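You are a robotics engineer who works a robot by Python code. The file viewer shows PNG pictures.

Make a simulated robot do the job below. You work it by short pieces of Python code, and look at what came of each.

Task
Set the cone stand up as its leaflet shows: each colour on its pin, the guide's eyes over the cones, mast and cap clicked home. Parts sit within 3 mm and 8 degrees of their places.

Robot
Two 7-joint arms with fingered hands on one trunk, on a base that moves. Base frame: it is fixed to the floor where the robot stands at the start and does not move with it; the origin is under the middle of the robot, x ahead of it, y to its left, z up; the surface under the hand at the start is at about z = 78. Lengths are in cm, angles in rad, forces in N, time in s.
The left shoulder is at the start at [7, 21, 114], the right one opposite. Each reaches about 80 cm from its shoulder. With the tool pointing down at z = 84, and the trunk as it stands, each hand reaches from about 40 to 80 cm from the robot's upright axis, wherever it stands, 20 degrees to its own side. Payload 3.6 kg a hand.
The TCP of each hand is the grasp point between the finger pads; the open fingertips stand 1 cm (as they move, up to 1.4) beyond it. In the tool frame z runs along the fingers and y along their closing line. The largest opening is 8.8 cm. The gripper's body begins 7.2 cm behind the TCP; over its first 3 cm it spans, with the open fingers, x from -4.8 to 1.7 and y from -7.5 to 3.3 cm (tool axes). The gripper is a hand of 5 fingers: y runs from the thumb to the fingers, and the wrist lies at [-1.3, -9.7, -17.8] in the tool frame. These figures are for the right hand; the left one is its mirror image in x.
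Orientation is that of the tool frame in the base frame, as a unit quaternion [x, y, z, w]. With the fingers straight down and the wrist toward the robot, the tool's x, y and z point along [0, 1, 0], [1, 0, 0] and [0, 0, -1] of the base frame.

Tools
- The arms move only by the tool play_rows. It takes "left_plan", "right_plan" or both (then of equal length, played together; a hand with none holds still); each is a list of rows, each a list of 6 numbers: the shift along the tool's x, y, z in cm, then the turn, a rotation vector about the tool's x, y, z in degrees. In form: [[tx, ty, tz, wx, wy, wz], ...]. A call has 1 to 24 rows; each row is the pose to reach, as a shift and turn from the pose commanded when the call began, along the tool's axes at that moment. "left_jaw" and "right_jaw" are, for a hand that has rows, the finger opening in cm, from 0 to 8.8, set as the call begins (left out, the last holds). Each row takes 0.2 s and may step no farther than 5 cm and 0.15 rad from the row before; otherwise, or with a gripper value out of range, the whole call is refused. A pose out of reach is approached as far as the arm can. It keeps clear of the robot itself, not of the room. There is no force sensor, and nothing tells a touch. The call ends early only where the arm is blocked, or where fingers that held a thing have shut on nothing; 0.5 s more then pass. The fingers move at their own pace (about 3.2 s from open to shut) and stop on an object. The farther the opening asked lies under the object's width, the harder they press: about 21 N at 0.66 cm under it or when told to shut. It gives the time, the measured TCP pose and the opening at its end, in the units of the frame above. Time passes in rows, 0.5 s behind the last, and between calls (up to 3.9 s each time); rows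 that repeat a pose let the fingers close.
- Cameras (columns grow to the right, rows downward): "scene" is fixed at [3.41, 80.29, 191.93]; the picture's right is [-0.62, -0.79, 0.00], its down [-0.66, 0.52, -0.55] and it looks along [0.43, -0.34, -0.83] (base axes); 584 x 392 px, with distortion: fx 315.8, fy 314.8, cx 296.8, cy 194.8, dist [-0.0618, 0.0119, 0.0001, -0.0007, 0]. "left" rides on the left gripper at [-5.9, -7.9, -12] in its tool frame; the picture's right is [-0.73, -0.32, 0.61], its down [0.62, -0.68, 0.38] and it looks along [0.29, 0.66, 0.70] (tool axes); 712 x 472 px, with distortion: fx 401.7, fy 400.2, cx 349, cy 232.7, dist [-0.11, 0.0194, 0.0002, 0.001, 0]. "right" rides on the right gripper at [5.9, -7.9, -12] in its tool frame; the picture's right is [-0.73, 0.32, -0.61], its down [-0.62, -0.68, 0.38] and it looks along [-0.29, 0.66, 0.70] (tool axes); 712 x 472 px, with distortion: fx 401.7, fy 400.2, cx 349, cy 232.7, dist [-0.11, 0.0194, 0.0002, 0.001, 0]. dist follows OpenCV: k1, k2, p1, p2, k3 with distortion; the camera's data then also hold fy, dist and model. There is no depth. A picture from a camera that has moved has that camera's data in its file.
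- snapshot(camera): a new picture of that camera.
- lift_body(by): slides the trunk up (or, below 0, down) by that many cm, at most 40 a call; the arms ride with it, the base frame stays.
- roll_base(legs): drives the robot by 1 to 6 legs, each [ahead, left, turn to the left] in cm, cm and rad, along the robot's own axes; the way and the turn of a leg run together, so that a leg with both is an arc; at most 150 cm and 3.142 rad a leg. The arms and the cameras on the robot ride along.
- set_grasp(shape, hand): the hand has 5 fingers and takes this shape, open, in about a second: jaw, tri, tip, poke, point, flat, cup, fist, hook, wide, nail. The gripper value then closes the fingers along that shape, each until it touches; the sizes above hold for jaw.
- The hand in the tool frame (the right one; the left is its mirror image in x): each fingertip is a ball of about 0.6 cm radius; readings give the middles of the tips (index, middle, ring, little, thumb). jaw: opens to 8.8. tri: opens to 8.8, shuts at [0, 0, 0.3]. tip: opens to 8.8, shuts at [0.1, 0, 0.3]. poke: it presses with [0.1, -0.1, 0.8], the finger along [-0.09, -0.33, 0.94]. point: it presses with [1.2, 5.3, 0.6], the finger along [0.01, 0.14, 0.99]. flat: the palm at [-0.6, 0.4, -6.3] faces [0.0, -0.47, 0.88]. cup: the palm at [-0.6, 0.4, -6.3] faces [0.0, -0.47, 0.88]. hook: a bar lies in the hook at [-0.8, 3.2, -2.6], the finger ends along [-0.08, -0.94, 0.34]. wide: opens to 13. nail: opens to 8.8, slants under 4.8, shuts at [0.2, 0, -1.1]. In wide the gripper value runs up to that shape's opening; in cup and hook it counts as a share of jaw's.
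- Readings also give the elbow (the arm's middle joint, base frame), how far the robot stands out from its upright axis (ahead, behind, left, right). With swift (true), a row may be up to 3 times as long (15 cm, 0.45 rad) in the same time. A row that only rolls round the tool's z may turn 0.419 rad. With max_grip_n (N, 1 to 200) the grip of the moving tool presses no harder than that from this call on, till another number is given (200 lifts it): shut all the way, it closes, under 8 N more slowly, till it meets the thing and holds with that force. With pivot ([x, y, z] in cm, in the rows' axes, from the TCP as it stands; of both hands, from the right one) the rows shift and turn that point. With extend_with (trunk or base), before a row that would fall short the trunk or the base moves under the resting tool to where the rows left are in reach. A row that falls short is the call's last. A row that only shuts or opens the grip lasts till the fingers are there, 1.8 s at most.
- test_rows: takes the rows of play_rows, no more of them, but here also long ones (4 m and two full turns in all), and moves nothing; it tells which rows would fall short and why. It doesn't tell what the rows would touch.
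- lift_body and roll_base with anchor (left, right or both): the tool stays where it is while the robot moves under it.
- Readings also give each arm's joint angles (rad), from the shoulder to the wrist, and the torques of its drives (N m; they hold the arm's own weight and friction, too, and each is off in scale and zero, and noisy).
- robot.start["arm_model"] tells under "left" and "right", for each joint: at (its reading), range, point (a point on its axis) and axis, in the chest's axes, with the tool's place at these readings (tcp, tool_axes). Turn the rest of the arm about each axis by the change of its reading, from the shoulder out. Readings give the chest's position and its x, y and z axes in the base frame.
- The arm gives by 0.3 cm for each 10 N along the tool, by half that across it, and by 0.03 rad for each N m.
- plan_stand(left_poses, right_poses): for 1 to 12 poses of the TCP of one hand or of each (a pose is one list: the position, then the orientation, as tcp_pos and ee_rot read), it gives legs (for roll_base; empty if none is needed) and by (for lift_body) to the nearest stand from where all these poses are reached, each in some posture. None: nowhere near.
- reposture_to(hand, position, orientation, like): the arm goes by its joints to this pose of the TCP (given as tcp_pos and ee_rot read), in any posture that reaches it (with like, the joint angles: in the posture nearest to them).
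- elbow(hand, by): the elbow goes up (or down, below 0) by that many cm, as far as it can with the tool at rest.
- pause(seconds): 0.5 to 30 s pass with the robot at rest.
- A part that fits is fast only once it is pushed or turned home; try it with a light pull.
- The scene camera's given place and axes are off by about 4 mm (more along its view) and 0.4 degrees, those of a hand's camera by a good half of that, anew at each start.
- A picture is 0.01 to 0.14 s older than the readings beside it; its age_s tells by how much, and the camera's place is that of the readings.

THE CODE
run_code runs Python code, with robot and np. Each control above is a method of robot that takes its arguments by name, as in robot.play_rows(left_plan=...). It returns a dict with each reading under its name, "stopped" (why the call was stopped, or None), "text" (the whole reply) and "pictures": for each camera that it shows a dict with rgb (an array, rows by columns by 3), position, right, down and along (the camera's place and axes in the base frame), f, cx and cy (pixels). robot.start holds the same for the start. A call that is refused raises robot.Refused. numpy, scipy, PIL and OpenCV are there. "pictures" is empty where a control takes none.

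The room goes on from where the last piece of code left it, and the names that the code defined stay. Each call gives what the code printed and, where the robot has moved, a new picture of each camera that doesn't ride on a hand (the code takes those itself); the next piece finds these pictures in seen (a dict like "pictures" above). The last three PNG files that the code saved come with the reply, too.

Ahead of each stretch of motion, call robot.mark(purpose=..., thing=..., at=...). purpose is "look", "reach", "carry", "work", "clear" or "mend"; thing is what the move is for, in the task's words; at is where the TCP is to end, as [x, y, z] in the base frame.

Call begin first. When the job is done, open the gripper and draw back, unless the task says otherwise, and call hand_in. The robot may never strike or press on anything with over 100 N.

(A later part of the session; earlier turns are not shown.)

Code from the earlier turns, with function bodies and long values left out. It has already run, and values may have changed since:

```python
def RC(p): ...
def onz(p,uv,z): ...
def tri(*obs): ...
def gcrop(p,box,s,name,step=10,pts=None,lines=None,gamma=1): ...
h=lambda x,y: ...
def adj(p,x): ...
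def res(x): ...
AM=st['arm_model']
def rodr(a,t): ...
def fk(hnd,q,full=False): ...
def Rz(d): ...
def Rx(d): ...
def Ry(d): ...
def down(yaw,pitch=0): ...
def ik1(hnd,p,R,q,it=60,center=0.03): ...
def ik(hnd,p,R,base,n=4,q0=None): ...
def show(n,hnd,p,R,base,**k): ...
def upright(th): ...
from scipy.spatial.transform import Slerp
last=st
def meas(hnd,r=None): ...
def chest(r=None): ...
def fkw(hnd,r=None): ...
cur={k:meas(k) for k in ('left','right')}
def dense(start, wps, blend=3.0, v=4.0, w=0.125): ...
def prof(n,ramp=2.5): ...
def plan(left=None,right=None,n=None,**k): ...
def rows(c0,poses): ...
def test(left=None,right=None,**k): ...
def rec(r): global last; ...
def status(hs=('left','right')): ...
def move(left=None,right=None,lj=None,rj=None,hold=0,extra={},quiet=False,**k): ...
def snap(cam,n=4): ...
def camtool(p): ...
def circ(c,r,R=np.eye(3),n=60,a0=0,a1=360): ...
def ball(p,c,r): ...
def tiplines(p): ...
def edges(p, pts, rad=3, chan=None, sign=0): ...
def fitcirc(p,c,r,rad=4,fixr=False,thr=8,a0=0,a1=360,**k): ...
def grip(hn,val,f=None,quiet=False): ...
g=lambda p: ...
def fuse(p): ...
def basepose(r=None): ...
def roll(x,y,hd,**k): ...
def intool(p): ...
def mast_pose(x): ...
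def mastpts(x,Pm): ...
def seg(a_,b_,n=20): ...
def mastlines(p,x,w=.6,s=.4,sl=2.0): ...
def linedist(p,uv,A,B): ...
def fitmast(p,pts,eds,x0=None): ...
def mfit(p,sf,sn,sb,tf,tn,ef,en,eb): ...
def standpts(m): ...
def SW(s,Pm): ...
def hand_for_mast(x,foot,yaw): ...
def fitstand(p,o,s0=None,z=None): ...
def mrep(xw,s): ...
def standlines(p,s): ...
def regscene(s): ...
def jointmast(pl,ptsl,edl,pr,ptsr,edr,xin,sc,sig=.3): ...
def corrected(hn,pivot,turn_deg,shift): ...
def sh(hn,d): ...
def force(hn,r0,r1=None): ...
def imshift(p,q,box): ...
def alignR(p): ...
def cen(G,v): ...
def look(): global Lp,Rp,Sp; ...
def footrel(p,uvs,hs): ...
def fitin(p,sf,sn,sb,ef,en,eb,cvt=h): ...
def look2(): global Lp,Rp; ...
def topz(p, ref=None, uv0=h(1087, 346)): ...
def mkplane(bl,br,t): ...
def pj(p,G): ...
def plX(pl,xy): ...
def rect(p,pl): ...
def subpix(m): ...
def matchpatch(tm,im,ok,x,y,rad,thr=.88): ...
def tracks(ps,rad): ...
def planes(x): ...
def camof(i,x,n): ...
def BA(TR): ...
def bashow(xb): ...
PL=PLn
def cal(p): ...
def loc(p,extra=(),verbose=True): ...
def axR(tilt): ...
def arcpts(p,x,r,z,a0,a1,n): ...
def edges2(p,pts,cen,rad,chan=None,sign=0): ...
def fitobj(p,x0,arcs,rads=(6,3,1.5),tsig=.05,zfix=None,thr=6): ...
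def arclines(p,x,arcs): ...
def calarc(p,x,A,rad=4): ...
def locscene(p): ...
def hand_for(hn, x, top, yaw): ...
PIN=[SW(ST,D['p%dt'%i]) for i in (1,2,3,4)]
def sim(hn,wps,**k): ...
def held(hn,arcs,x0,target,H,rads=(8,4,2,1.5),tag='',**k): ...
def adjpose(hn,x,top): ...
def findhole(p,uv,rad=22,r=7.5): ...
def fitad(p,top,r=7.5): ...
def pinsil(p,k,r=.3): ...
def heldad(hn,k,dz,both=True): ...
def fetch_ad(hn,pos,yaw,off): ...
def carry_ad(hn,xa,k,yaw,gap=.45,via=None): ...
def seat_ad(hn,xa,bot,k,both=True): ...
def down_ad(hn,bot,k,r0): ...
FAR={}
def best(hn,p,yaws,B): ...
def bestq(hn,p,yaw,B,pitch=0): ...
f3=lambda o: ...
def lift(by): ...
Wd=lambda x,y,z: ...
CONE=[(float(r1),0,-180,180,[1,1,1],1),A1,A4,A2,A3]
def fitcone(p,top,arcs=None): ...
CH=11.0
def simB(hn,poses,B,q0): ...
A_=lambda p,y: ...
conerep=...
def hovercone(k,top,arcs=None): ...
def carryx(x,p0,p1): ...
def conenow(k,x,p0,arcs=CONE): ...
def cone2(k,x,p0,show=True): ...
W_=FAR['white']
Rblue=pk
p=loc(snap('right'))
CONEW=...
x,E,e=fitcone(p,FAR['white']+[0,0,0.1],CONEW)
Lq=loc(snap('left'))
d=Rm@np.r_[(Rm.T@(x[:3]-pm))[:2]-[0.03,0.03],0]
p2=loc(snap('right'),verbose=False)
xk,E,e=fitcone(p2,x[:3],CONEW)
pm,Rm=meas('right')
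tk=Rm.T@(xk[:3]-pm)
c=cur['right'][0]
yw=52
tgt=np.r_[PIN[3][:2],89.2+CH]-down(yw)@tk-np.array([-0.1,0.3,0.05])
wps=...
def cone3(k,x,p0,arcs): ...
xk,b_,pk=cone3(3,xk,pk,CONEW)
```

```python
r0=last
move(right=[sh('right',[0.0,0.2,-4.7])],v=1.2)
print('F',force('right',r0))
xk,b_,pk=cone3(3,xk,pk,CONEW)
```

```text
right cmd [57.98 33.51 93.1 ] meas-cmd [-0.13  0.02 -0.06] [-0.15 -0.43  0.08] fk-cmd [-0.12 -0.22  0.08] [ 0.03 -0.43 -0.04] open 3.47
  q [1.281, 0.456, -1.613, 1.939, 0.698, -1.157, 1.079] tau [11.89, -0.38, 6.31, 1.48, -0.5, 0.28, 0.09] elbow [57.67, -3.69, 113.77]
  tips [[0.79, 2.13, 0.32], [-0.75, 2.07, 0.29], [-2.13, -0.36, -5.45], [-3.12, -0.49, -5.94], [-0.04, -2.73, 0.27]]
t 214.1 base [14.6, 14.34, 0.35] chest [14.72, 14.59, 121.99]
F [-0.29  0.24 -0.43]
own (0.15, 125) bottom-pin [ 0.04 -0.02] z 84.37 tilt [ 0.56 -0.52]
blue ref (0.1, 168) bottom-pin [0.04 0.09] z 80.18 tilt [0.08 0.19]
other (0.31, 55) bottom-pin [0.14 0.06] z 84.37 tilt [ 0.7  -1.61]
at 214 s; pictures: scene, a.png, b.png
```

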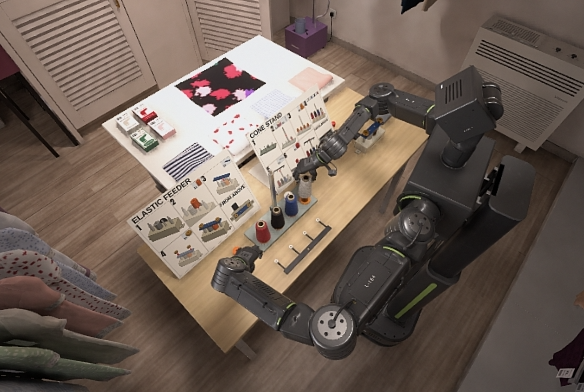

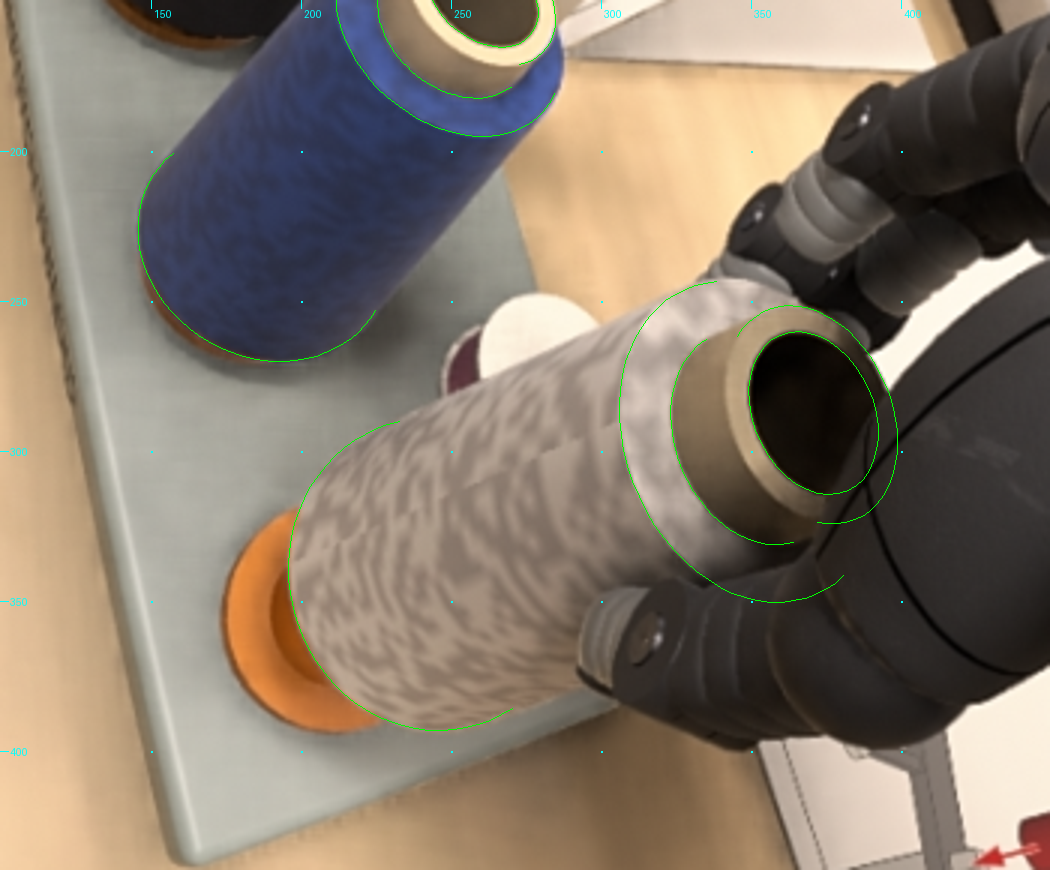

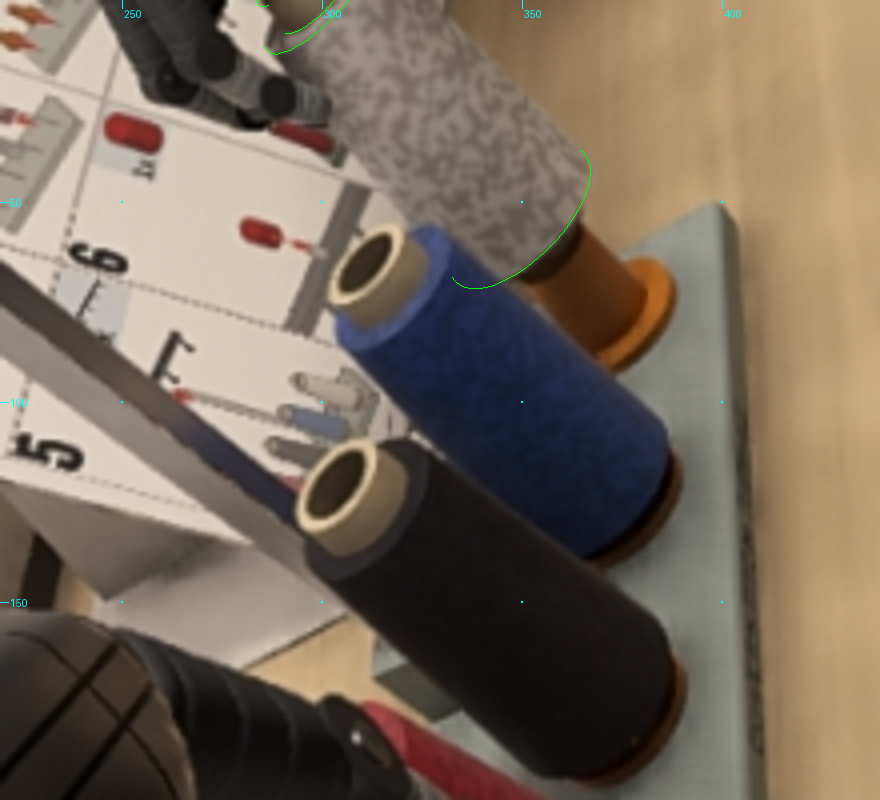

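```python
r0=last
move(right=[sh('right',[-0.05,0.03,-4.2])],v=0.8)
print('F',force('right',r0))
xk,b_,pk=cone3(3,xk,pk,CONEW)
```

```text
right cmd [57.93 33.54 88.9 ] meas-cmd [-0.15  0.07  0.08] [-0.11 -0.33 -0.07] fk-cmd [-0.13 -0.12  0.32] [ 0.  -0.4 -0.1] open 3.47
  q [1.215, 0.443, -1.66, 1.878, 0.611, -1.091, 1.096] tau [11.48, -0.23, 6.35, 1.73, -0.51, 0.32, 0.08] elbow [57.06, -3.66, 111.7]
  tips [[0.79, 2.13, 0.32], [-0.75, 2.07, 0.29], [-2.13, -0.36, -5.45], [-3.12, -0.49, -5.94], [-0.04, -2.73, 0.27]]
t 216.0 base [14.6, 14.34, 0.35] chest [14.61, 14.72, 122.07]
F [-0.22 -0.02  0.2 ]
own (0.16, 125) bottom-pin [ 0.02 -0.01] z 80.36 tilt [ 0.41 -0.52]
blue ref (0.12, 160) bottom-pin [0.04 0.09] z 80.17 tilt [0.06 0.18]
other (0.24, 122) bottom-pin [0.06 0.16] z 80.37 tilt [ 1.19 -0.99]
at 216 s; pictures: scene, a.png, b.png
```

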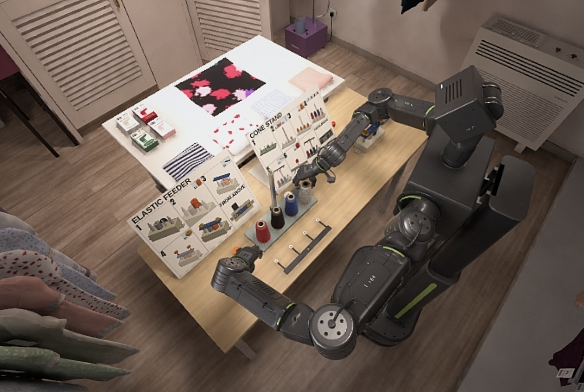

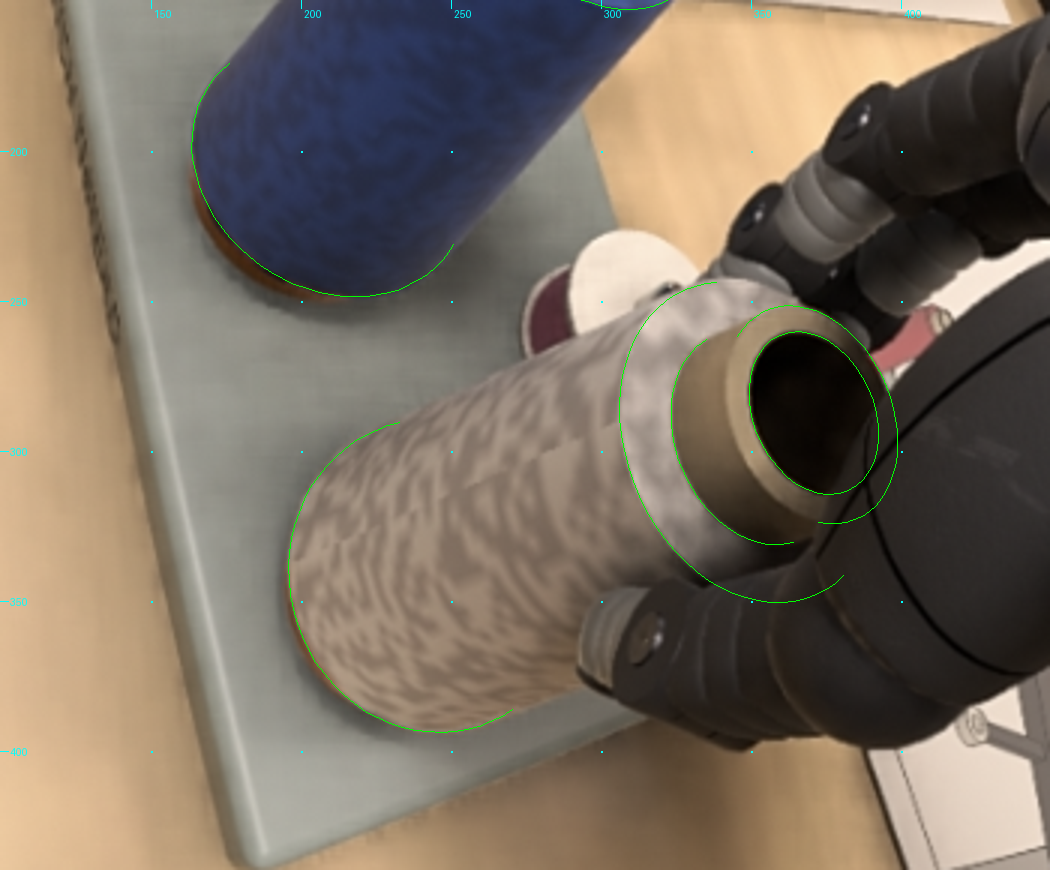

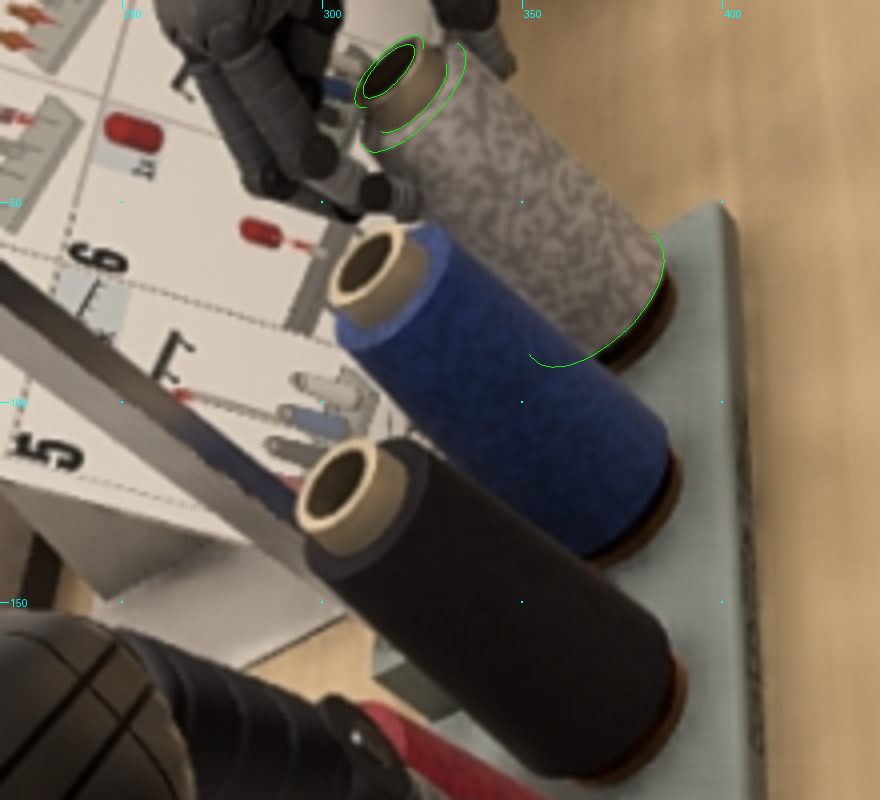

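```python
move(right=[sh('right',[0,0,-0.17])],n=1,quiet=True)
robot.mark(purpose='clear',thing='white cone',at=[57.9,33.4,95])
grip('right',5.6)
x,E,e=fitcone(loc(snap('right'),verbose=False),[PIN[3][0],PIN[3][1],91.2],CONEW); print(e); conerep(x,3)
Lq=loc(snap('left',8)); gcrop(Lq,(430,20,570,150),8,'a.png',10); gcrop(Lq,(440,140,580,270),8,'b.png',10)
pics=[k for k,v in list(globals().items()) if isinstance(v,dict) and 'rgb' in v and 'cam' in v]
for k in pics:
    v=globals()[k]
    try:
        X=np.array([40.11,46.17,78.6]); uv=pj(v,X); d=(X-v['position'])@RC(v)[:,2]
        if d>0 and 0<uv[0]<712 and 0<uv[1]<472: print(k,v['cam'],np.round(uv),np.round(v['position']),round(d))
    except Exception as ex: print(k,ex)
print(pics)
```

```text
right cmd [57.93 33.54 88.73] meas-cmd [-0.19  0.    0.18] [-0.26 -0.4   0.08] fk-cmd [-0.29 -0.04  0.26] [-0.06 -0.36 -0.06] open 5.71
  q [1.21, 0.438, -1.662, 1.874, 0.606, -1.091, 1.098] tau [11.64, -0.69, 6.18, 1.53, -0.39, 0.16, 0.02] elbow [57.13, -3.36, 111.69]
  tips [[0.81, 3.34, 0.38], [-0.68, 3.38, 0.21], [-2.08, -0.6, -4.69], [-3.11, -0.72, -5.27], [0.03, -3.51, 0.27]]
t 218.2 base [14.6, 14.34, 0.35] chest [14.59, 14.71, 122.07]
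(0.15, 124)
bottom-pin [-0.05  0.04] z 80.17 tilt [-0.01  0.18]
loc 25 marks, px 0.1 shift [ 0.06  0.06 -0.01] [0.08 0.09 0.04]
S scene [307. 248.] [  3.  80. 192.] 122
L0 left [515. 376.] [ 30.  38. 121.] 39
La left [515. 376.] [ 30.  38. 121.] 39
Lq left [511. 125.] [ 30.  72. 110.] 38
q left [511. 125.] [ 30.  72. 110.] 38
S3 scene [308. 248.] [  4.  80. 191.] 122
Sw scene [308. 248.] [  4.  80. 191.] 122
Lz left [511. 125.] [ 30.  72. 110.] 38
['S', 'L0', 'R0', 'p', 'Ra', 'Rb', 'Rc', 'La', 'Lb', 'Rd', 'Lf', 'Rf', 'Lc', 'Ld', 'Re', 'Le', 'Lg', 'Rg', 'Lh', 'Rh', 'p2', 'Li', 'Ri', 'Lj', 'Rj', 'Lk', 'Rk', 'Ll', 'Rl_', 'Lm', 'Ln', 'Lo', 'Ro', 'Rx_', 'Lp', 'Rp', 'Lq0', 'Lq1', 'Lq', 'Rq', 'q', 'S3', 'Rr_', 'Lr', 'Ls', 'Lt', 'Rt_', 'Rd_', 'Le_', 'Lb_', 'Lu', 'Lv', 'Rv', 'Lw', 'Rw', 'Sw', 'Lx', 'Rx2', 'Ly', 'Ry_', 'Lz', 'pk', 'Rblue']
at 218 s; pictures: scene, a.png, b.png
```

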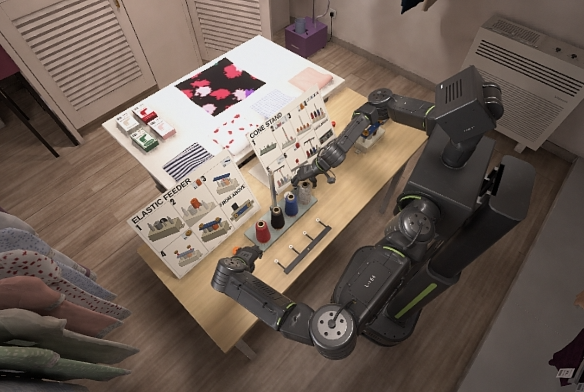

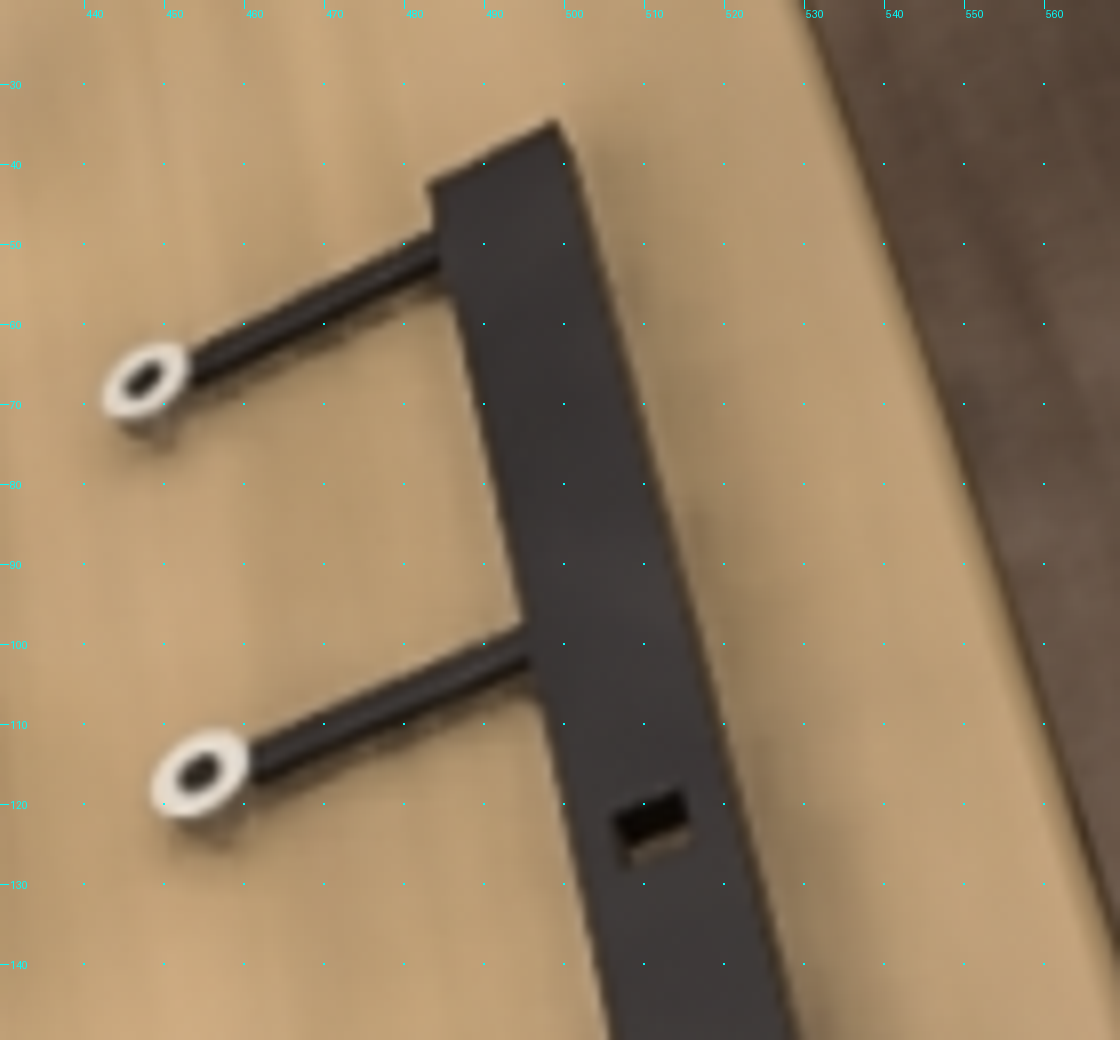

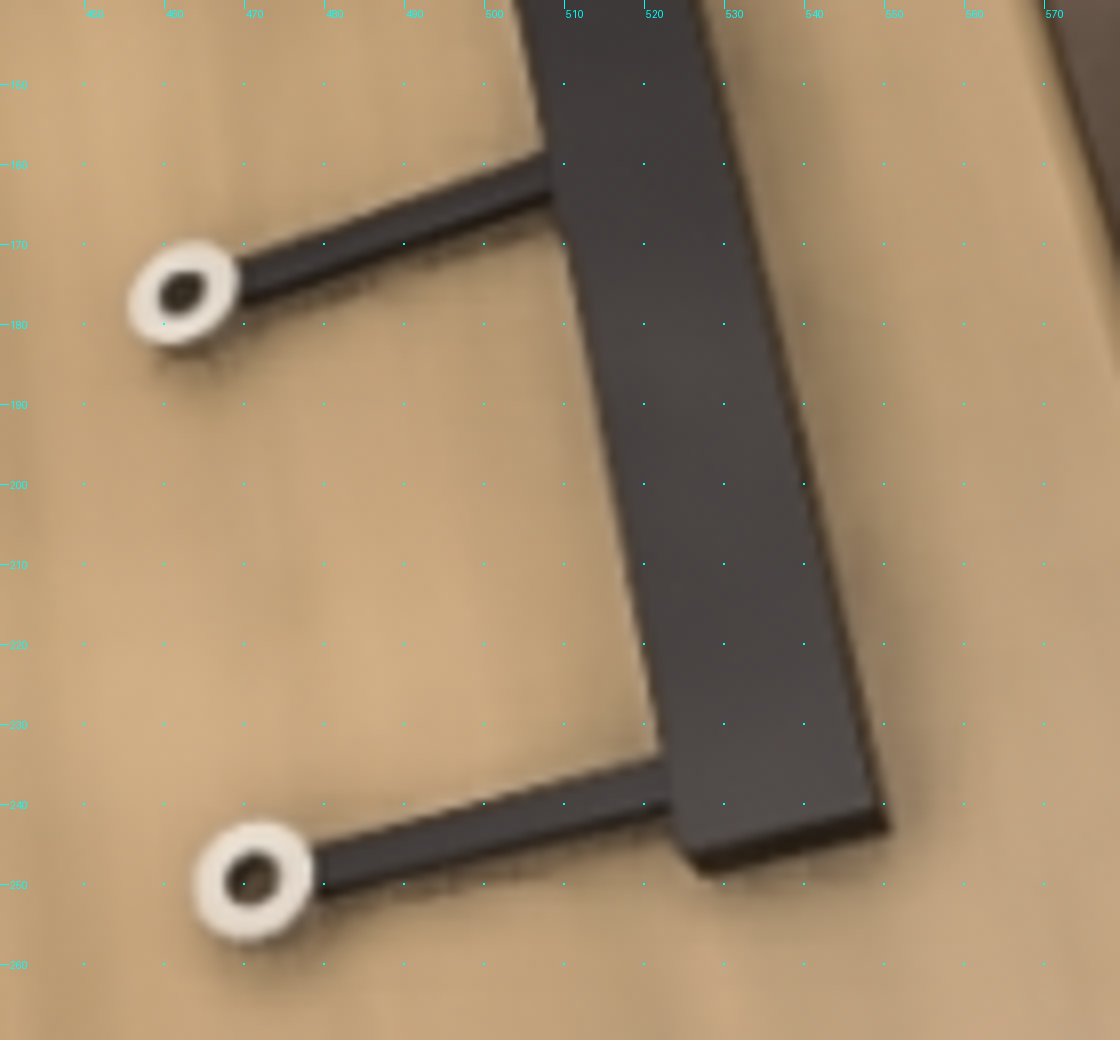

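```python
eyesL=[(447.6,67),(454.4,116),(462.4,176.2),(471.2,249.5)]
for uvL,uvR in zip(eyesL[1:],[h(84.5,569),h(139,296),h(188.5,98)]): print(tri((Lq,uvL),(Rblue,uvR)))
for uv in [(550.6,243.3),(527.6,249)]: print('bottom',onz(Lq,uv,78.05))
for z in (78.55,78.65,78.75):
    print(z,[onz(Lq,uv,z)[:2] for uv in [(548.5,240),(525.3,246),(483,42.5),(498.7,34.5)]])
    H=np.array([onz(Lq,uv,z)[:2] for uv in [(506,121.4),(514.6,118.1),(516.3,125),(507.5,128.3)]]); print(' hole',H.mean(0),np.linalg.norm(H-np.roll(H,1,0),axis=1))
    print(' eyes',[onz(Lq,uv,z)[:2] for uv in eyesL])
gcrop(Rblue,(0,0,140,180),6,'a.png',10)
print(PL)
for k in pics:
    v=globals()[k]
    if v['cam']=='scene': continue
    X=np.array([72.5,28,83.]); uv=pj(v,X); d=(X-v['position'])@RC(v)[:,2]
    if d>0 and 0<uv[0]<712 and 0<uv[1]<472: print(k,v['cam'],np.round(uv),np.round(v['position']),round(d))
```

```text
(array([46.21, 43.08, 78.78]), [0.03, 0.03])
(array([44.93, 50.99, 78.76]), [0.04, 0.04])
(array([43.66, 58.87, 78.76]), [0.05, 0.05])
bottom [37.03 58.69 78.05]
bottom [38.89 59.01 78.05]
78.55 [array([37.08, 58.6 ]), array([38.93, 58.93]), array([43.17, 33.13]), array([41.3 , 32.81])]
 hole [40.12 45.89] [0.9  0.86 0.9  0.87]
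 eyes [array([47.57, 34.96]), array([46.3 , 42.86]), array([44.99, 50.84]), array([43.7 , 58.77])]
78.65 [array([37.05, 58.64]), array([38.91, 58.97]), array([43.12, 33.25]), array([41.26, 32.93])]
 hole [40.09 45.97] [0.9  0.86 0.9  0.87]
 eyes [array([47.52, 35.08]), array([46.24, 42.95]), array([44.94, 50.9 ]), array([43.66, 58.81])]
78.75 [array([37.03, 58.68]), array([38.88, 59.01]), array([43.08, 33.37]), array([41.22, 33.06])]
 hole [40.05 46.06] [0.9  0.86 0.9  0.87]
 eyes [array([47.46, 35.2 ]), array([46.19, 43.04]), array([44.89, 50.97]), array([43.62, 58.86])]
[{'o': array([67.31, 40.65, 78.52]), 'u': array([ 0.17, -0.99, -0.  ]), 'v': array([0.49, 0.08, 0.87]), 'n': array([-0.85, -0.15,  0.5 ]), 'W': np.float64(41.87022946100026), 'H': np.float64(29.70146014225565)}, {'o': array([59.82, 91.24, 78.39]), 'u': array([ 0.16, -0.99,  0.  ]), 'v': array([0.49, 0.08, 0.87]), 'n': array([-0.86, -0.14,  0.5 ]), 'W': np.float64(41.87022946100026), 'H': np.float64(29.70146014225565)}]
L0 left [475.  77.] [ 30.  38. 121.] 52
R0 right [156.  81.] [ 39.  14. 121.] 44
La left [474.  78.] [ 30.  38. 121.] 52
Lb left [ 64. 418.] [ 42. -12.  99.] 39
Lf left [ 64. 417.] [ 42. -12.  99.] 39
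Le left [126. 386.] [ 40. -11. 105.] 45
Lh left [244. 378.] [ 45.  56. 116.] 46
Rh right [339. 270.] [ 49.  19. 111.] 38
Li left [308. 423.] [ 51.  58. 105.] 39
Ri right [391. 343.] [ 51.  28. 105.] 29
Lj left [325. 419.] [ 51.  57. 104.] 38
Rj right [391. 343.] [ 51.  28. 105.] 29
Lk left [327. 415.] [ 51.  57. 103.] 38
Rk right [392. 343.] [ 51.  28. 105.] 30
Ll left [322. 415.] [ 50.  57. 104.] 38
Rl_ right [391. 343.] [ 51.  28. 105.] 30
Lm left [333. 412.] [ 50.  58. 104.] 39
Ln left [333. 412.] [ 50.  58. 104.] 39
Lo left [333. 412.] [ 50.  58. 104.] 39
Ro right [391. 343.] [ 51.  28. 105.] 30
Rx_ right [391. 343.] [ 51.  28. 105.] 29
Lp left [353. 376.] [ 51.  57. 101.] 38
Rp right [391. 344.] [ 51.  28. 105.] 29
Lq0 left [346. 383.] [ 51.  57. 102.] 38
Lq1 left [352. 380.] [ 51.  58. 101.] 38
Lq left [291.  74.] [ 30.  72. 110.] 62
Rq right [391. 344.] [ 51.  28. 105.] 29
q left [291.  74.] [ 30.  72. 110.] 62
Rr_ right [506. 328.] [54. 43. 97.] 25
Rt_ right [368. 256.] [ 46.  18. 109.] 38
Le_ left [132. 386.] [ 40. -11. 106.] 46
Lb_ left [ 69. 418.] [ 42. -12. 100.] 40
Lu left [269. 207.] [ 30.  38. 111.] 51
Lv left [357. 231.] [ 45.  26. 111.] 39
Lw left [228. 358.] [52. 17. 99.] 26
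Lx left [351. 286.] [ 47.  24. 112.] 38
Lz left [291.  74.] [ 30.  72. 110.] 62
pk right [464. 393.] [ 48.  31. 101.] 27
at 218 s; pictures: a.png
```

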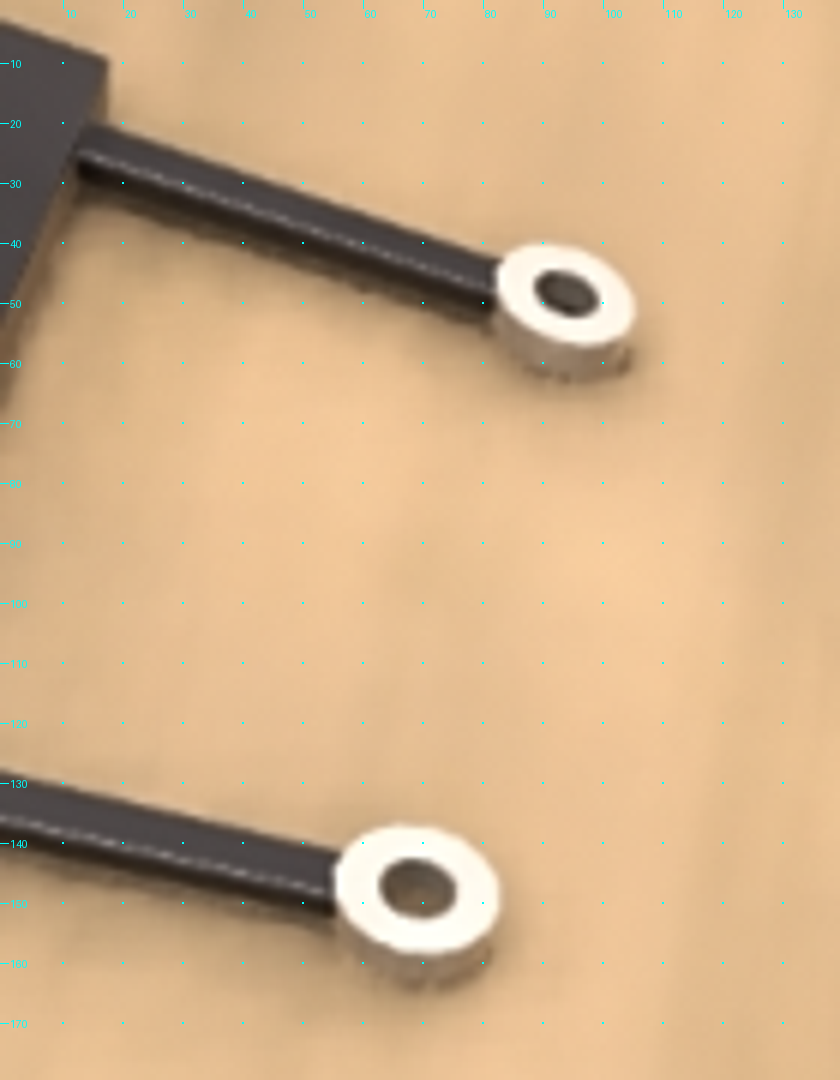

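```python
print(AM['left']['range'],AM['right']['range'])
print(np.array(AM['left']['point']))
GH=np.array([40.07,46.07,78.76]); GY=9.2
```

```text
[[-1.15192, 2.96706], [-0.40143, 2.56563], [-2.56563, 2.56563], [0.03491, 2.51327], [-2.86234, 2.86234], [-1.41372, 1.41372], [-3.00197, 3.00197]] [[-1.15192, 2.96706], [-0.40143, 2.56563], [-2.56563, 2.56563], [0.03491, 2.51327], [-2.86234, 2.86234], [-1.41372, 1.41372], [-3.00197, 3.00197]]
[[ 6.79 14.04  0.05]
 [ 6.79 20.83  0.06]
 [ 3.51 28.86  3.15]
 [-1.44 48.41 11.06]
 [ 8.18 49.02 12.63]
 [27.51 44.79 13.39]
 [30.83 44.8   9.01]]
at 218 s; pictures: none, as the robot has not moved
```

```python
def segd(a,b,c,d):
    A=np.linspace(a,b,40);C=np.linspace(c,d,40); return np.linalg.norm(A[:,None]-C[None],axis=2).min()
def sim2(hn,poses,B,q0,verbose=True):
    Rb=Rz(B[2]);o=np.array([B[0],B[1],B[3]]); q=np.array(q0,float); rg=np.array(AM[hn]['range'])
    q,e,pts=ik1(hn,Rb.T@(poses[0][0]-o),Rb.T@poses[0][1],q,it=50,center=.02)
    for a,b in zip(poses[:-1],poses[1:]):
        Pp,Rr,c_=dense(a,[b]); s=np.linspace(0,c_[-1],int(c_[-1])+2); worst=0; mg=(9,0); cl=99;cc=99
        for p,R in zip(np.array([np.interp(s,c_,Pp[:,i]) for i in range(3)]).T,Slerp(c_,Rr)(s).as_matrix()):
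            q,e,pts=ik1(hn,Rb.T@(p-o),Rb.T@R,q,it=18,center=.02); worst=max(worst,e); m=np.minimum(q-rg[:,0],rg[:,1]-q); mg=min(mg,(round(float(m.min()),2),int(m.argmin())+1))
            W=pts@Rb.T+o
            for A,Bb in ((W[4],W[5]),(W[5],W[6])):
                cl=min(cl,segd(A,Bb,[61.48,46.29,80],[61.48,46.29,106.6])); cc=min(cc,min(segd(A,Bb,np.r_[P[:2],80],np.r_[P[:2],91.2]) for P in PIN[:4]))
        if verbose: print('  ->',b[0],'err %.1f'%worst,mg,'q',q,'elbow',W[3].round(),'wrist',W[5].round(),'mast %.1f cones %.1f'%(cl,cc))
    return q
ql=last['left_joint angles']
for cz in (122,128,134):
    print(cz)
    st=(cur['left'][0]+[0,0,cz-122],cur['left'][1])
    sim2('left',[st,A_([39,52,92],-130),A_([40.07,46.07,84],-170.8),A_([40.07,46.07,79],-170.8),A_([40.07,46.07,90],-170.8),A_([42,47,100],-130),A_([46,48,108],-80),A_([55,47,110],-30),A_([61.48,46.29,109],9),A_([61.48,46.29,105.4],9)],(14.6,14.5,20,cz),ql)
r=test(left=[A_([39,52,92],-130),A_([40.07,46.07,84],-170.8),A_([40.07,46.07,79],-170.8)],blend=2)
```

```text
122
  -> [39. 52. 92.] err 0.3 (0.01, 6) q [ 1.64  1.08 -2.06  1.83  2.12 -1.4  -2.05] elbow [ 21.  66. 122.] wrist [ 46.  59. 110.] mast 19.8 cones 17.4
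  -> [40.07 46.07 84.  ] err 0.0 (0.02, 6) q [ 1.58  0.64 -2.28  1.77  1.97 -1.32 -2.41] elbow [ 33.  61. 121.] wrist [ 50.  46. 102.] mast 11.7 cones 11.3
  -> [40.07 46.07 79.  ] err 0.0 (0.1, 6) q [ 1.46  0.58 -2.29  1.64  1.94 -1.25 -2.46] elbow [ 34.  60. 117.] wrist [50. 46. 97.] mast 11.7 cones 8.4
  -> [40.07 46.07 90.  ] err 0.0 (0.04, 6) q [ 1.76  0.67 -2.31  1.88  2.07 -1.37 -2.39] elbow [ 32.  61. 125.] wrist [ 50.  46. 108.] mast 11.7 cones 8.4
  -> [ 42.  47. 100.] err 0.0 (0.05, 6) q [ 1.98  0.92 -2.24  1.9   2.36 -1.36 -1.95] elbow [ 24.  65. 129.] wrist [ 49.  54. 118.] mast 11.7 cones 15.4
  -> [ 46.  48. 108.] err 0.0 (0.05, 6) q [ 2.01  1.16 -1.99  1.95  2.31 -1.18 -1.13] elbow [ 18.  67. 127.] wrist [ 46.  58. 126.] mast 16.6 cones 23.7
  -> [ 55.  47. 110.] err 0.0 (0.23, 6) q [ 1.95  1.05 -1.85  1.98  1.74 -0.9   0.04] elbow [ 21.  66. 128.] wrist [ 47.  53. 128.] mast 20.9 cones 31.3
  -> [ 61.48  46.29 109.  ] err 0.0 (0.33, 6) q [ 1.92  0.8  -1.85  1.91  1.24 -1.08  1.04] elbow [ 28.  63. 129.] wrist [ 52.  46. 127.] mast 17.1 cones 31.3
  -> [ 61.48  46.29 105.4 ] err 0.0 (0.34, 6) q [ 1.85  0.8  -1.89  1.92  1.15 -1.03  1.09] elbow [ 28.  63. 128.] wrist [ 52.  46. 123.] mast 13.8 cones 27.7
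128
  -> [39. 52. 92.] err 0.0 (0.07, 6) q [ 1.43  1.03 -1.98  1.73  2.03 -1.33 -2.1 ] elbow [ 22.  66. 124.] wrist [ 46.  59. 110.] mast 19.8 cones 17.4
  -> [40.07 46.07 84.  ] err 0.0 (0.09, 6) q [ 1.39  0.6  -2.22  1.61  1.88 -1.29 -2.45] elbow [ 33.  60. 122.] wrist [ 50.  46. 102.] mast 11.7 cones 11.3
  -> [40.07 46.07 79.  ] err 0.0 (0.13, 6) q [ 1.27  0.53 -2.22  1.45  1.87 -1.24 -2.52] elbow [ 34.  58. 118.] wrist [50. 46. 97.] mast 11.7 cones 8.4
  -> [40.07 46.07 90.  ] err 0.0 (0.08, 6) q [ 1.57  0.65 -2.25  1.77  1.95 -1.34 -2.41] elbow [ 32.  61. 126.] wrist [ 50.  46. 108.] mast 11.7 cones 8.4
  -> [ 42.  47. 100.] err 0.0 (0.09, 6) q [ 1.77  0.91 -2.17  1.85  2.24 -1.29 -1.97] elbow [ 25.  65. 131.] wrist [ 49.  54. 118.] mast 11.7 cones 15.4
  -> [ 46.  48. 108.] err 0.0 (0.12, 6) q [ 1.81  1.17 -1.93  1.95  2.2  -1.09 -1.18] elbow [ 18.  67. 131.] wrist [ 46.  58. 126.] mast 16.6 cones 23.7
  -> [ 55.  47. 110.] err 0.0 (0.32, 6) q [ 1.76  1.06 -1.82  2.    1.59 -0.82  0.07] elbow [ 21.  66. 131.] wrist [ 47.  53. 128.] mast 20.9 cones 31.3
  -> [ 61.48  46.29 109.  ] err 0.0 (0.34, 6) q [ 1.7   0.82 -1.78  1.92  1.05 -1.07  1.08] elbow [ 28.  63. 131.] wrist [ 52.  46. 127.] mast 17.1 cones 31.3
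  -> [ 61.48  46.29 105.4 ] err 0.0 (0.35, 6) q [ 1.64  0.81 -1.82  1.91  0.97 -1.02  1.13] elbow [ 29.  63. 129.] wrist [ 52.  46. 123.] mast 13.8 cones 27.7
134
  -> [39. 52. 92.] err 0.0 (0.15, 6) q [ 1.26  0.96 -1.94  1.59  1.99 -1.26 -2.18] elbow [ 23.  65. 127.] wrist [ 46.  59. 110.] mast 19.8 cones 17.4
  -> [40.07 46.07 84.  ] err 0.0 (0.14, 6) q [ 1.21  0.53 -2.15  1.41  1.81 -1.27 -2.52] elbow [ 33.  58. 123.] wrist [ 50.  46. 102.] mast 11.7 cones 11.3
  -> [40.07 46.07 79.  ] err 0.0 (0.15, 6) q [ 1.09  0.44 -2.14  1.19  1.82 -1.23 -2.62] elbow [ 33.  55. 119.] wrist [50. 46. 97.] mast 11.7 cones 8.4
  -> [40.07 46.07 90.  ] err 0.0 (0.1, 6) q [ 1.38  0.61 -2.19  1.61  1.86 -1.31 -2.45] elbow [ 33.  60. 127.] wrist [ 50.  46. 108.] mast 11.7 cones 8.4
  -> [ 42.  47. 100.] err 0.0 (0.12, 6) q [ 1.57  0.88 -2.1   1.76  2.14 -1.24 -2.  ] elbow [ 26.  64. 133.] wrist [ 49.  54. 118.] mast 11.7 cones 15.4
  -> [ 46.  48. 108.] err 0.0 (0.17, 6) q [ 1.59  1.15 -1.87  1.92  2.11 -1.   -1.23] elbow [ 19.  67. 134.] wrist [ 46.  58. 126.] mast 16.6 cones 23.7
  -> [ 55.  47. 110.] err 0.0 (0.4, 6) q [ 1.56  1.05 -1.77  1.98  1.44 -0.74  0.08] elbow [ 22.  66. 133.] wrist [ 47.  53. 128.] mast 20.9 cones 31.3
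  -> [ 61.48  46.29 109.  ] err 0.0 (0.35, 6) q [ 1.47  0.81 -1.68  1.89  0.88 -1.06  1.09] elbow [ 29.  63. 132.] wrist [ 52.  46. 127.] mast 17.1 cones 31.3
  -> [ 61.48  46.29 105.4 ] err 0.0 (0.36, 6) q [ 1.41  0.79 -1.72  1.85  0.8  -1.    1.13] elbow [ 29.  63. 130.] wrist [ 52.  46. 123.] mast 13.8 cones 27.7
20 rows: every row is in reach
left fingertips at the last pose, as now bent (base frame): [[36.3, 46.4, 78.7], [36.4, 44.9, 78.6], [40.7, 44.2, 83.7], [40.9, 43.2, 84.2], [43.3, 46.8, 78.8]]
at 218 s; pictures: scene
```

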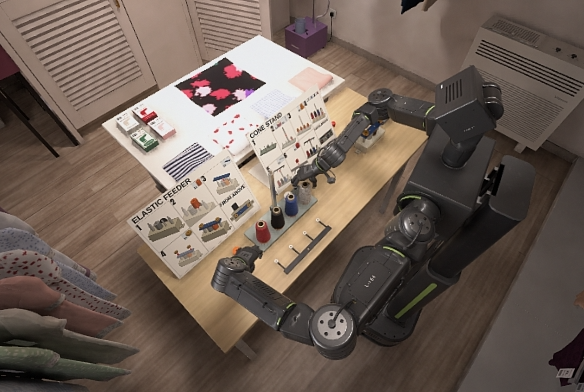

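```python
def camat(hn,pose,ref):
    pm,Rm=meas(hn,ref['r']); T=pose[1]@Rm.T; q=dict(ref); q['position']=pose[0]+T@(ref['position']-pm)
    for k in ('right','down','along'): q[k]=T@np.array(ref[k])
    return q
SP=np.array([61.48,46.29,106.6])
for pos in ([58,27,95],[62,25,95],[58,27,98]):
  for yw in (55,70,85):
    for pt in (0,15,25):
        q=camat('right',(np.array(pos,float),down(yw,pt)),pk); d=SP-q['position']
        print(pos,yw,pt,'uv',pj(q,SP).round(),'cam',q['position'].round(1),'dist',np.linalg.norm(d).round(),'az',np.degrees(np.arctan2(d[1],d[0])).round())
r=test(left=[A_([39,52,92],-130),A_([40.07,46.07,84],-170.8),A_([40.07,46.07,79],-170.8),A_([40.07,46.07,90],-170.8),A_([42,47,100],-130),A_([46,48,109],-80),A_([55,47,111],-30),A_([61.48,46.29,110],9),A_([61.48,46.29,105.4],9)],blend=1)
```

```text
[58, 27, 95] 55 0 uv [ 479. -166.] cam [ 48.6  23.5 107.3] dist 26.0 az 60.0
[58, 27, 95] 55 15 uv [415. -84.] cam [ 46.9  21.1 104.8] dist 29.0 az 60.0
[58, 27, 95] 55 25 uv [379. -39.] cam [ 46.   19.9 102.7] dist 31.0 az 60.0
[58, 27, 95] 70 0 uv [541. -87.] cam [ 49.8  21.2 107.3] dist 28.0 az 65.0
[58, 27, 95] 70 15 uv [468. -22.] cam [ 48.8  18.5 104.8] dist 31.0 az 66.0
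[58, 27, 95] 70 25 uv [427.  16.] cam [ 48.3  17.  102.7] dist 32.0 az 66.0
[58, 27, 95] 85 0 uv [595. -12.] cam [ 51.6  19.3 107.3] dist 29.0 az 70.0
[58, 27, 95] 85 15 uv [516.  37.] cam [ 51.3  16.4 104.8] dist 32.0 az 71.0
[58, 27, 95] 85 25 uv [472.  68.] cam [ 51.2  14.9 102.7] dist 33.0 az 72.0
[62, 25, 95] 55 0 uv [ 412. -249.] cam [ 52.6  21.5 107.3] dist 26.0 az 70.0
[62, 25, 95] 55 15 uv [ 360. -146.] cam [ 50.9  19.1 104.8] dist 29.0 az 69.0
[62, 25, 95] 55 25 uv [329. -94.] cam [ 50.   17.9 102.7] dist 31.0 az 68.0
[62, 25, 95] 70 0 uv [ 488. -156.] cam [ 53.8  19.2 107.3] dist 28.0 az 74.0
[62, 25, 95] 70 15 uv [420. -75.] cam [ 52.8  16.5 104.8] dist 31.0 az 74.0
[62, 25, 95] 70 25 uv [383. -30.] cam [ 52.3  15.  102.7] dist 33.0 az 74.0
[62, 25, 95] 85 0 uv [551. -76.] cam [ 55.6  17.3 107.3] dist 30.0 az 79.0
[62, 25, 95] 85 15 uv [474. -11.] cam [ 55.3  14.4 104.8] dist 33.0 az 79.0
[62, 25, 95] 85 25 uv [432.  27.] cam [ 55.2  12.9 102.7] dist 34.0 az 79.0
[58, 27, 98] 55 0 uv [ 433. -112.] cam [ 48.6  23.5 110.3] dist 26.0 az 60.0
[58, 27, 98] 55 15 uv [379. -43.] cam [ 46.9  21.1 107.8] dist 29.0 az 60.0
[58, 27, 98] 55 25 uv [348.  -4.] cam [ 46.   19.9 105.7] dist 31.0 az 60.0
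[58, 27, 98] 70 0 uv [496. -44.] cam [ 49.8  21.2 110.3] dist 28.0 az 65.0
[58, 27, 98] 70 15 uv [433.  13.] cam [ 48.8  18.5 107.8] dist 31.0 az 66.0
[58, 27, 98] 70 25 uv [397.  48.] cam [ 48.3  17.  105.7] dist 32.0 az 66.0
[58, 27, 98] 85 0 uv [549.  23.] cam [ 51.6  19.3 110.3] dist 29.0 az 70.0
[58, 27, 98] 85 15 uv [481.  67.] cam [ 51.3  16.4 107.8] dist 32.0 az 71.0
[58, 27, 98] 85 25 uv [442.  97.] cam [ 51.2  14.9 105.7] dist 33.0 az 72.0
49 rows: every row is in reach
left fingertips at the last pose, as now bent (base frame): [[64.5, 46.4, 105.2], [64.4, 47.9, 105.1], [60.1, 48.6, 110.2], [59.8, 49.5, 110.7], [57.5, 46.0, 105.2]]
at 218 s; pictures: scene
```

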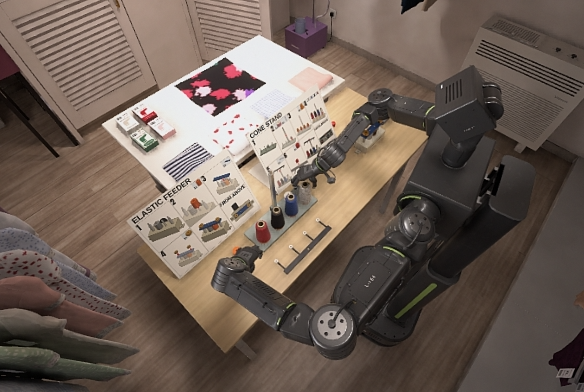

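```python
c=cur['right'][0]
for pos,yw,pt in (([58,28,97],75,30),([60,28,97],80,30),([62,28,98],85,30),([60,28,99],70,40),([64,29,99],90,30)):
    q=camat('right',(np.array(pos,float),down(yw,pt)),pk); d=SP-q['position']
    print(pos,yw,pt,'uv',pj(q,SP).round(),'cam',q['position'].round(1),'dist',np.linalg.norm(d).round(),'az',np.degrees(np.arctan2(d[1],d[0])).round(),'ends',pj(q,np.array([[63.5,33.5,107],[59.4,59.1,107],[57.9,33.6,107]])).round().tolist())
    wps=[A_([c[0],c[1],94],52),(np.array(pos,float),down(yw,pt))]
    r=test(right=wps,blend=1.5); sim2('right',[cur['right']]+wps,(14.6,14.5,20,122),last['right_joint angles'])
```

```text
[58, 28, 97] 75 30 uv [408.  73.] cam [ 49.   16.6 103.6] dist 32.0 az 67.0 ends [[521.0, 150.0], [355.0, 29.0], [460.0, 72.0]]
9 rows: every row is in reach
right fingertips at the last pose, as now bent (base frame): [[57.8, 31.3, 98.3], [59.2, 30.8, 98.4], [59.0, 24.8, 100.8], [59.9, 24.2, 101.2], [57.0, 25.3, 95.0]]
  -> [57.93 33.54 94.  ] err 0.0 (0.31, 6) q [ 1.38  0.44 -1.7   1.93  0.76 -1.1   1.13] elbow [ 59.  -3. 116.] wrist [ 53.  25. 112.] mast 19.7 cones 12.7
  -> [58. 28. 97.] err 0.0 (0.32, 6) q [ 1.17  0.91 -1.63  2.16  0.25 -0.39  1.  ] elbow [ 54. -18. 114.] wrist [ 55.  11. 108.] mast 19.7 cones 17.4
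[60, 28, 97] 80 30 uv [406.  70.] cam [ 52.1  15.9 103.6] dist 32.0 az 73.0 ends [[510.0, 133.0], [360.0, 34.0], [439.0, 47.0]]
10 rows: every row is in reach
right fingertips at the last pose, as now bent (base frame): [[59.5, 31.3, 98.3], [61.0, 30.9, 98.4], [61.3, 24.9, 100.8], [62.2, 24.3, 101.3], [59.3, 25.3, 95.0]]
  -> [57.93 33.54 94.  ] err 0.0 (0.31, 6) q [ 1.38  0.44 -1.7   1.93  0.76 -1.1   1.13] elbow [ 59.  -3. 116.] wrist [ 53.  25. 112.] mast 19.7 cones 12.7
  -> [60. 28. 97.] err 0.0 (0.32, 6) q [ 1.29  0.9  -1.73  2.05  0.5  -0.21  0.78] elbow [ 55. -17. 116.] wrist [ 58.  11. 108.] mast 19.7 cones 17.4
[62, 28, 98] 85 30 uv [393.  76.] cam [ 55.1  15.2 104.6] dist 32.0 az 78.0 ends [[478.0, 128.0], [358.0, 47.0], [397.0, 38.0]]
10 rows: every row is in reach
right fingertips at the last pose, as now bent (base frame): [[61.3, 31.2, 99.3], [62.7, 31.0, 99.4], [63.6, 25.0, 101.8], [64.6, 24.6, 102.3], [61.5, 25.2, 96.0]]
  -> [57.93 33.54 94.  ] err 0.0 (0.31, 6) q [ 1.38  0.44 -1.7   1.93  0.76 -1.1   1.13] elbow [ 59.  -3. 116.] wrist [ 53.  25. 112.] mast 19.7 cones 12.7
  -> [62. 28. 98.] err 0.0 (0.32, 6) q [ 1.56  0.85 -2.01  1.94  0.9   0.01  0.5 ] elbow [ 56. -15. 121.] wrist [ 62.  11. 109.] mast 19.7 cones 17.4
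[60, 28, 99] 70 40 uv [327.  92.] cam [ 49.8  16.6 103.1] dist 32.0 az 68.0 ends [[439.0, 157.0], [273.0, 52.0], [376.0, 82.0]]
10 rows: every row is in reach
right fingertips at the last pose, as now bent (base frame): [[60.0, 31.0, 100.8], [61.4, 30.4, 100.9], [60.5, 24.1, 102.2], [61.3, 23.3, 102.6], [58.9, 25.8, 96.5]]
  -> [57.93 33.54 94.  ] err 0.0 (0.31, 6) q [ 1.38  0.44 -1.7   1.93  0.76 -1.1   1.13] elbow [ 59.  -3. 116.] wrist [ 53.  25. 112.] mast 19.7 cones 12.7
  -> [60. 28. 99.] err 0.0 (0.32, 6) q [ 0.97  0.94 -1.45  2.16 -0.12 -0.37  1.26] elbow [ 52. -19. 111.] wrist [ 55.  10. 106.] mast 19.7 cones 17.4
[64, 29, 99] 90 30 uv [381.  83.] cam [ 58.3  15.7 105.6] dist 31.0 az 84.0 ends [[448.0, 124.0], [356.0, 59.0], [356.0, 29.0]]
11 rows: every row is in reach
right fingertips at the last pose, as now bent (base frame): [[63.0, 32.1, 100.3], [64.5, 32.1, 100.4], [65.9, 26.2, 102.8], [66.9, 25.8, 103.3], [63.8, 26.2, 97.0]]
  -> [57.93 33.54 94.  ] err 0.0 (0.31, 6) q [ 1.38  0.44 -1.7   1.93  0.76 -1.1   1.13] elbow [ 59.  -3. 116.] wrist [ 53.  25. 112.] mast 19.7 cones 12.7
  -> [64. 29. 99.] err 0.0 (0.12, 3) q [ 1.9   0.61 -2.45  1.8   1.14  0.36  0.47] elbow [ 58. -10. 128.] wrist [ 65.  12. 110.] mast 19.7 cones 17.4
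at 218 s; pictures: scene
```

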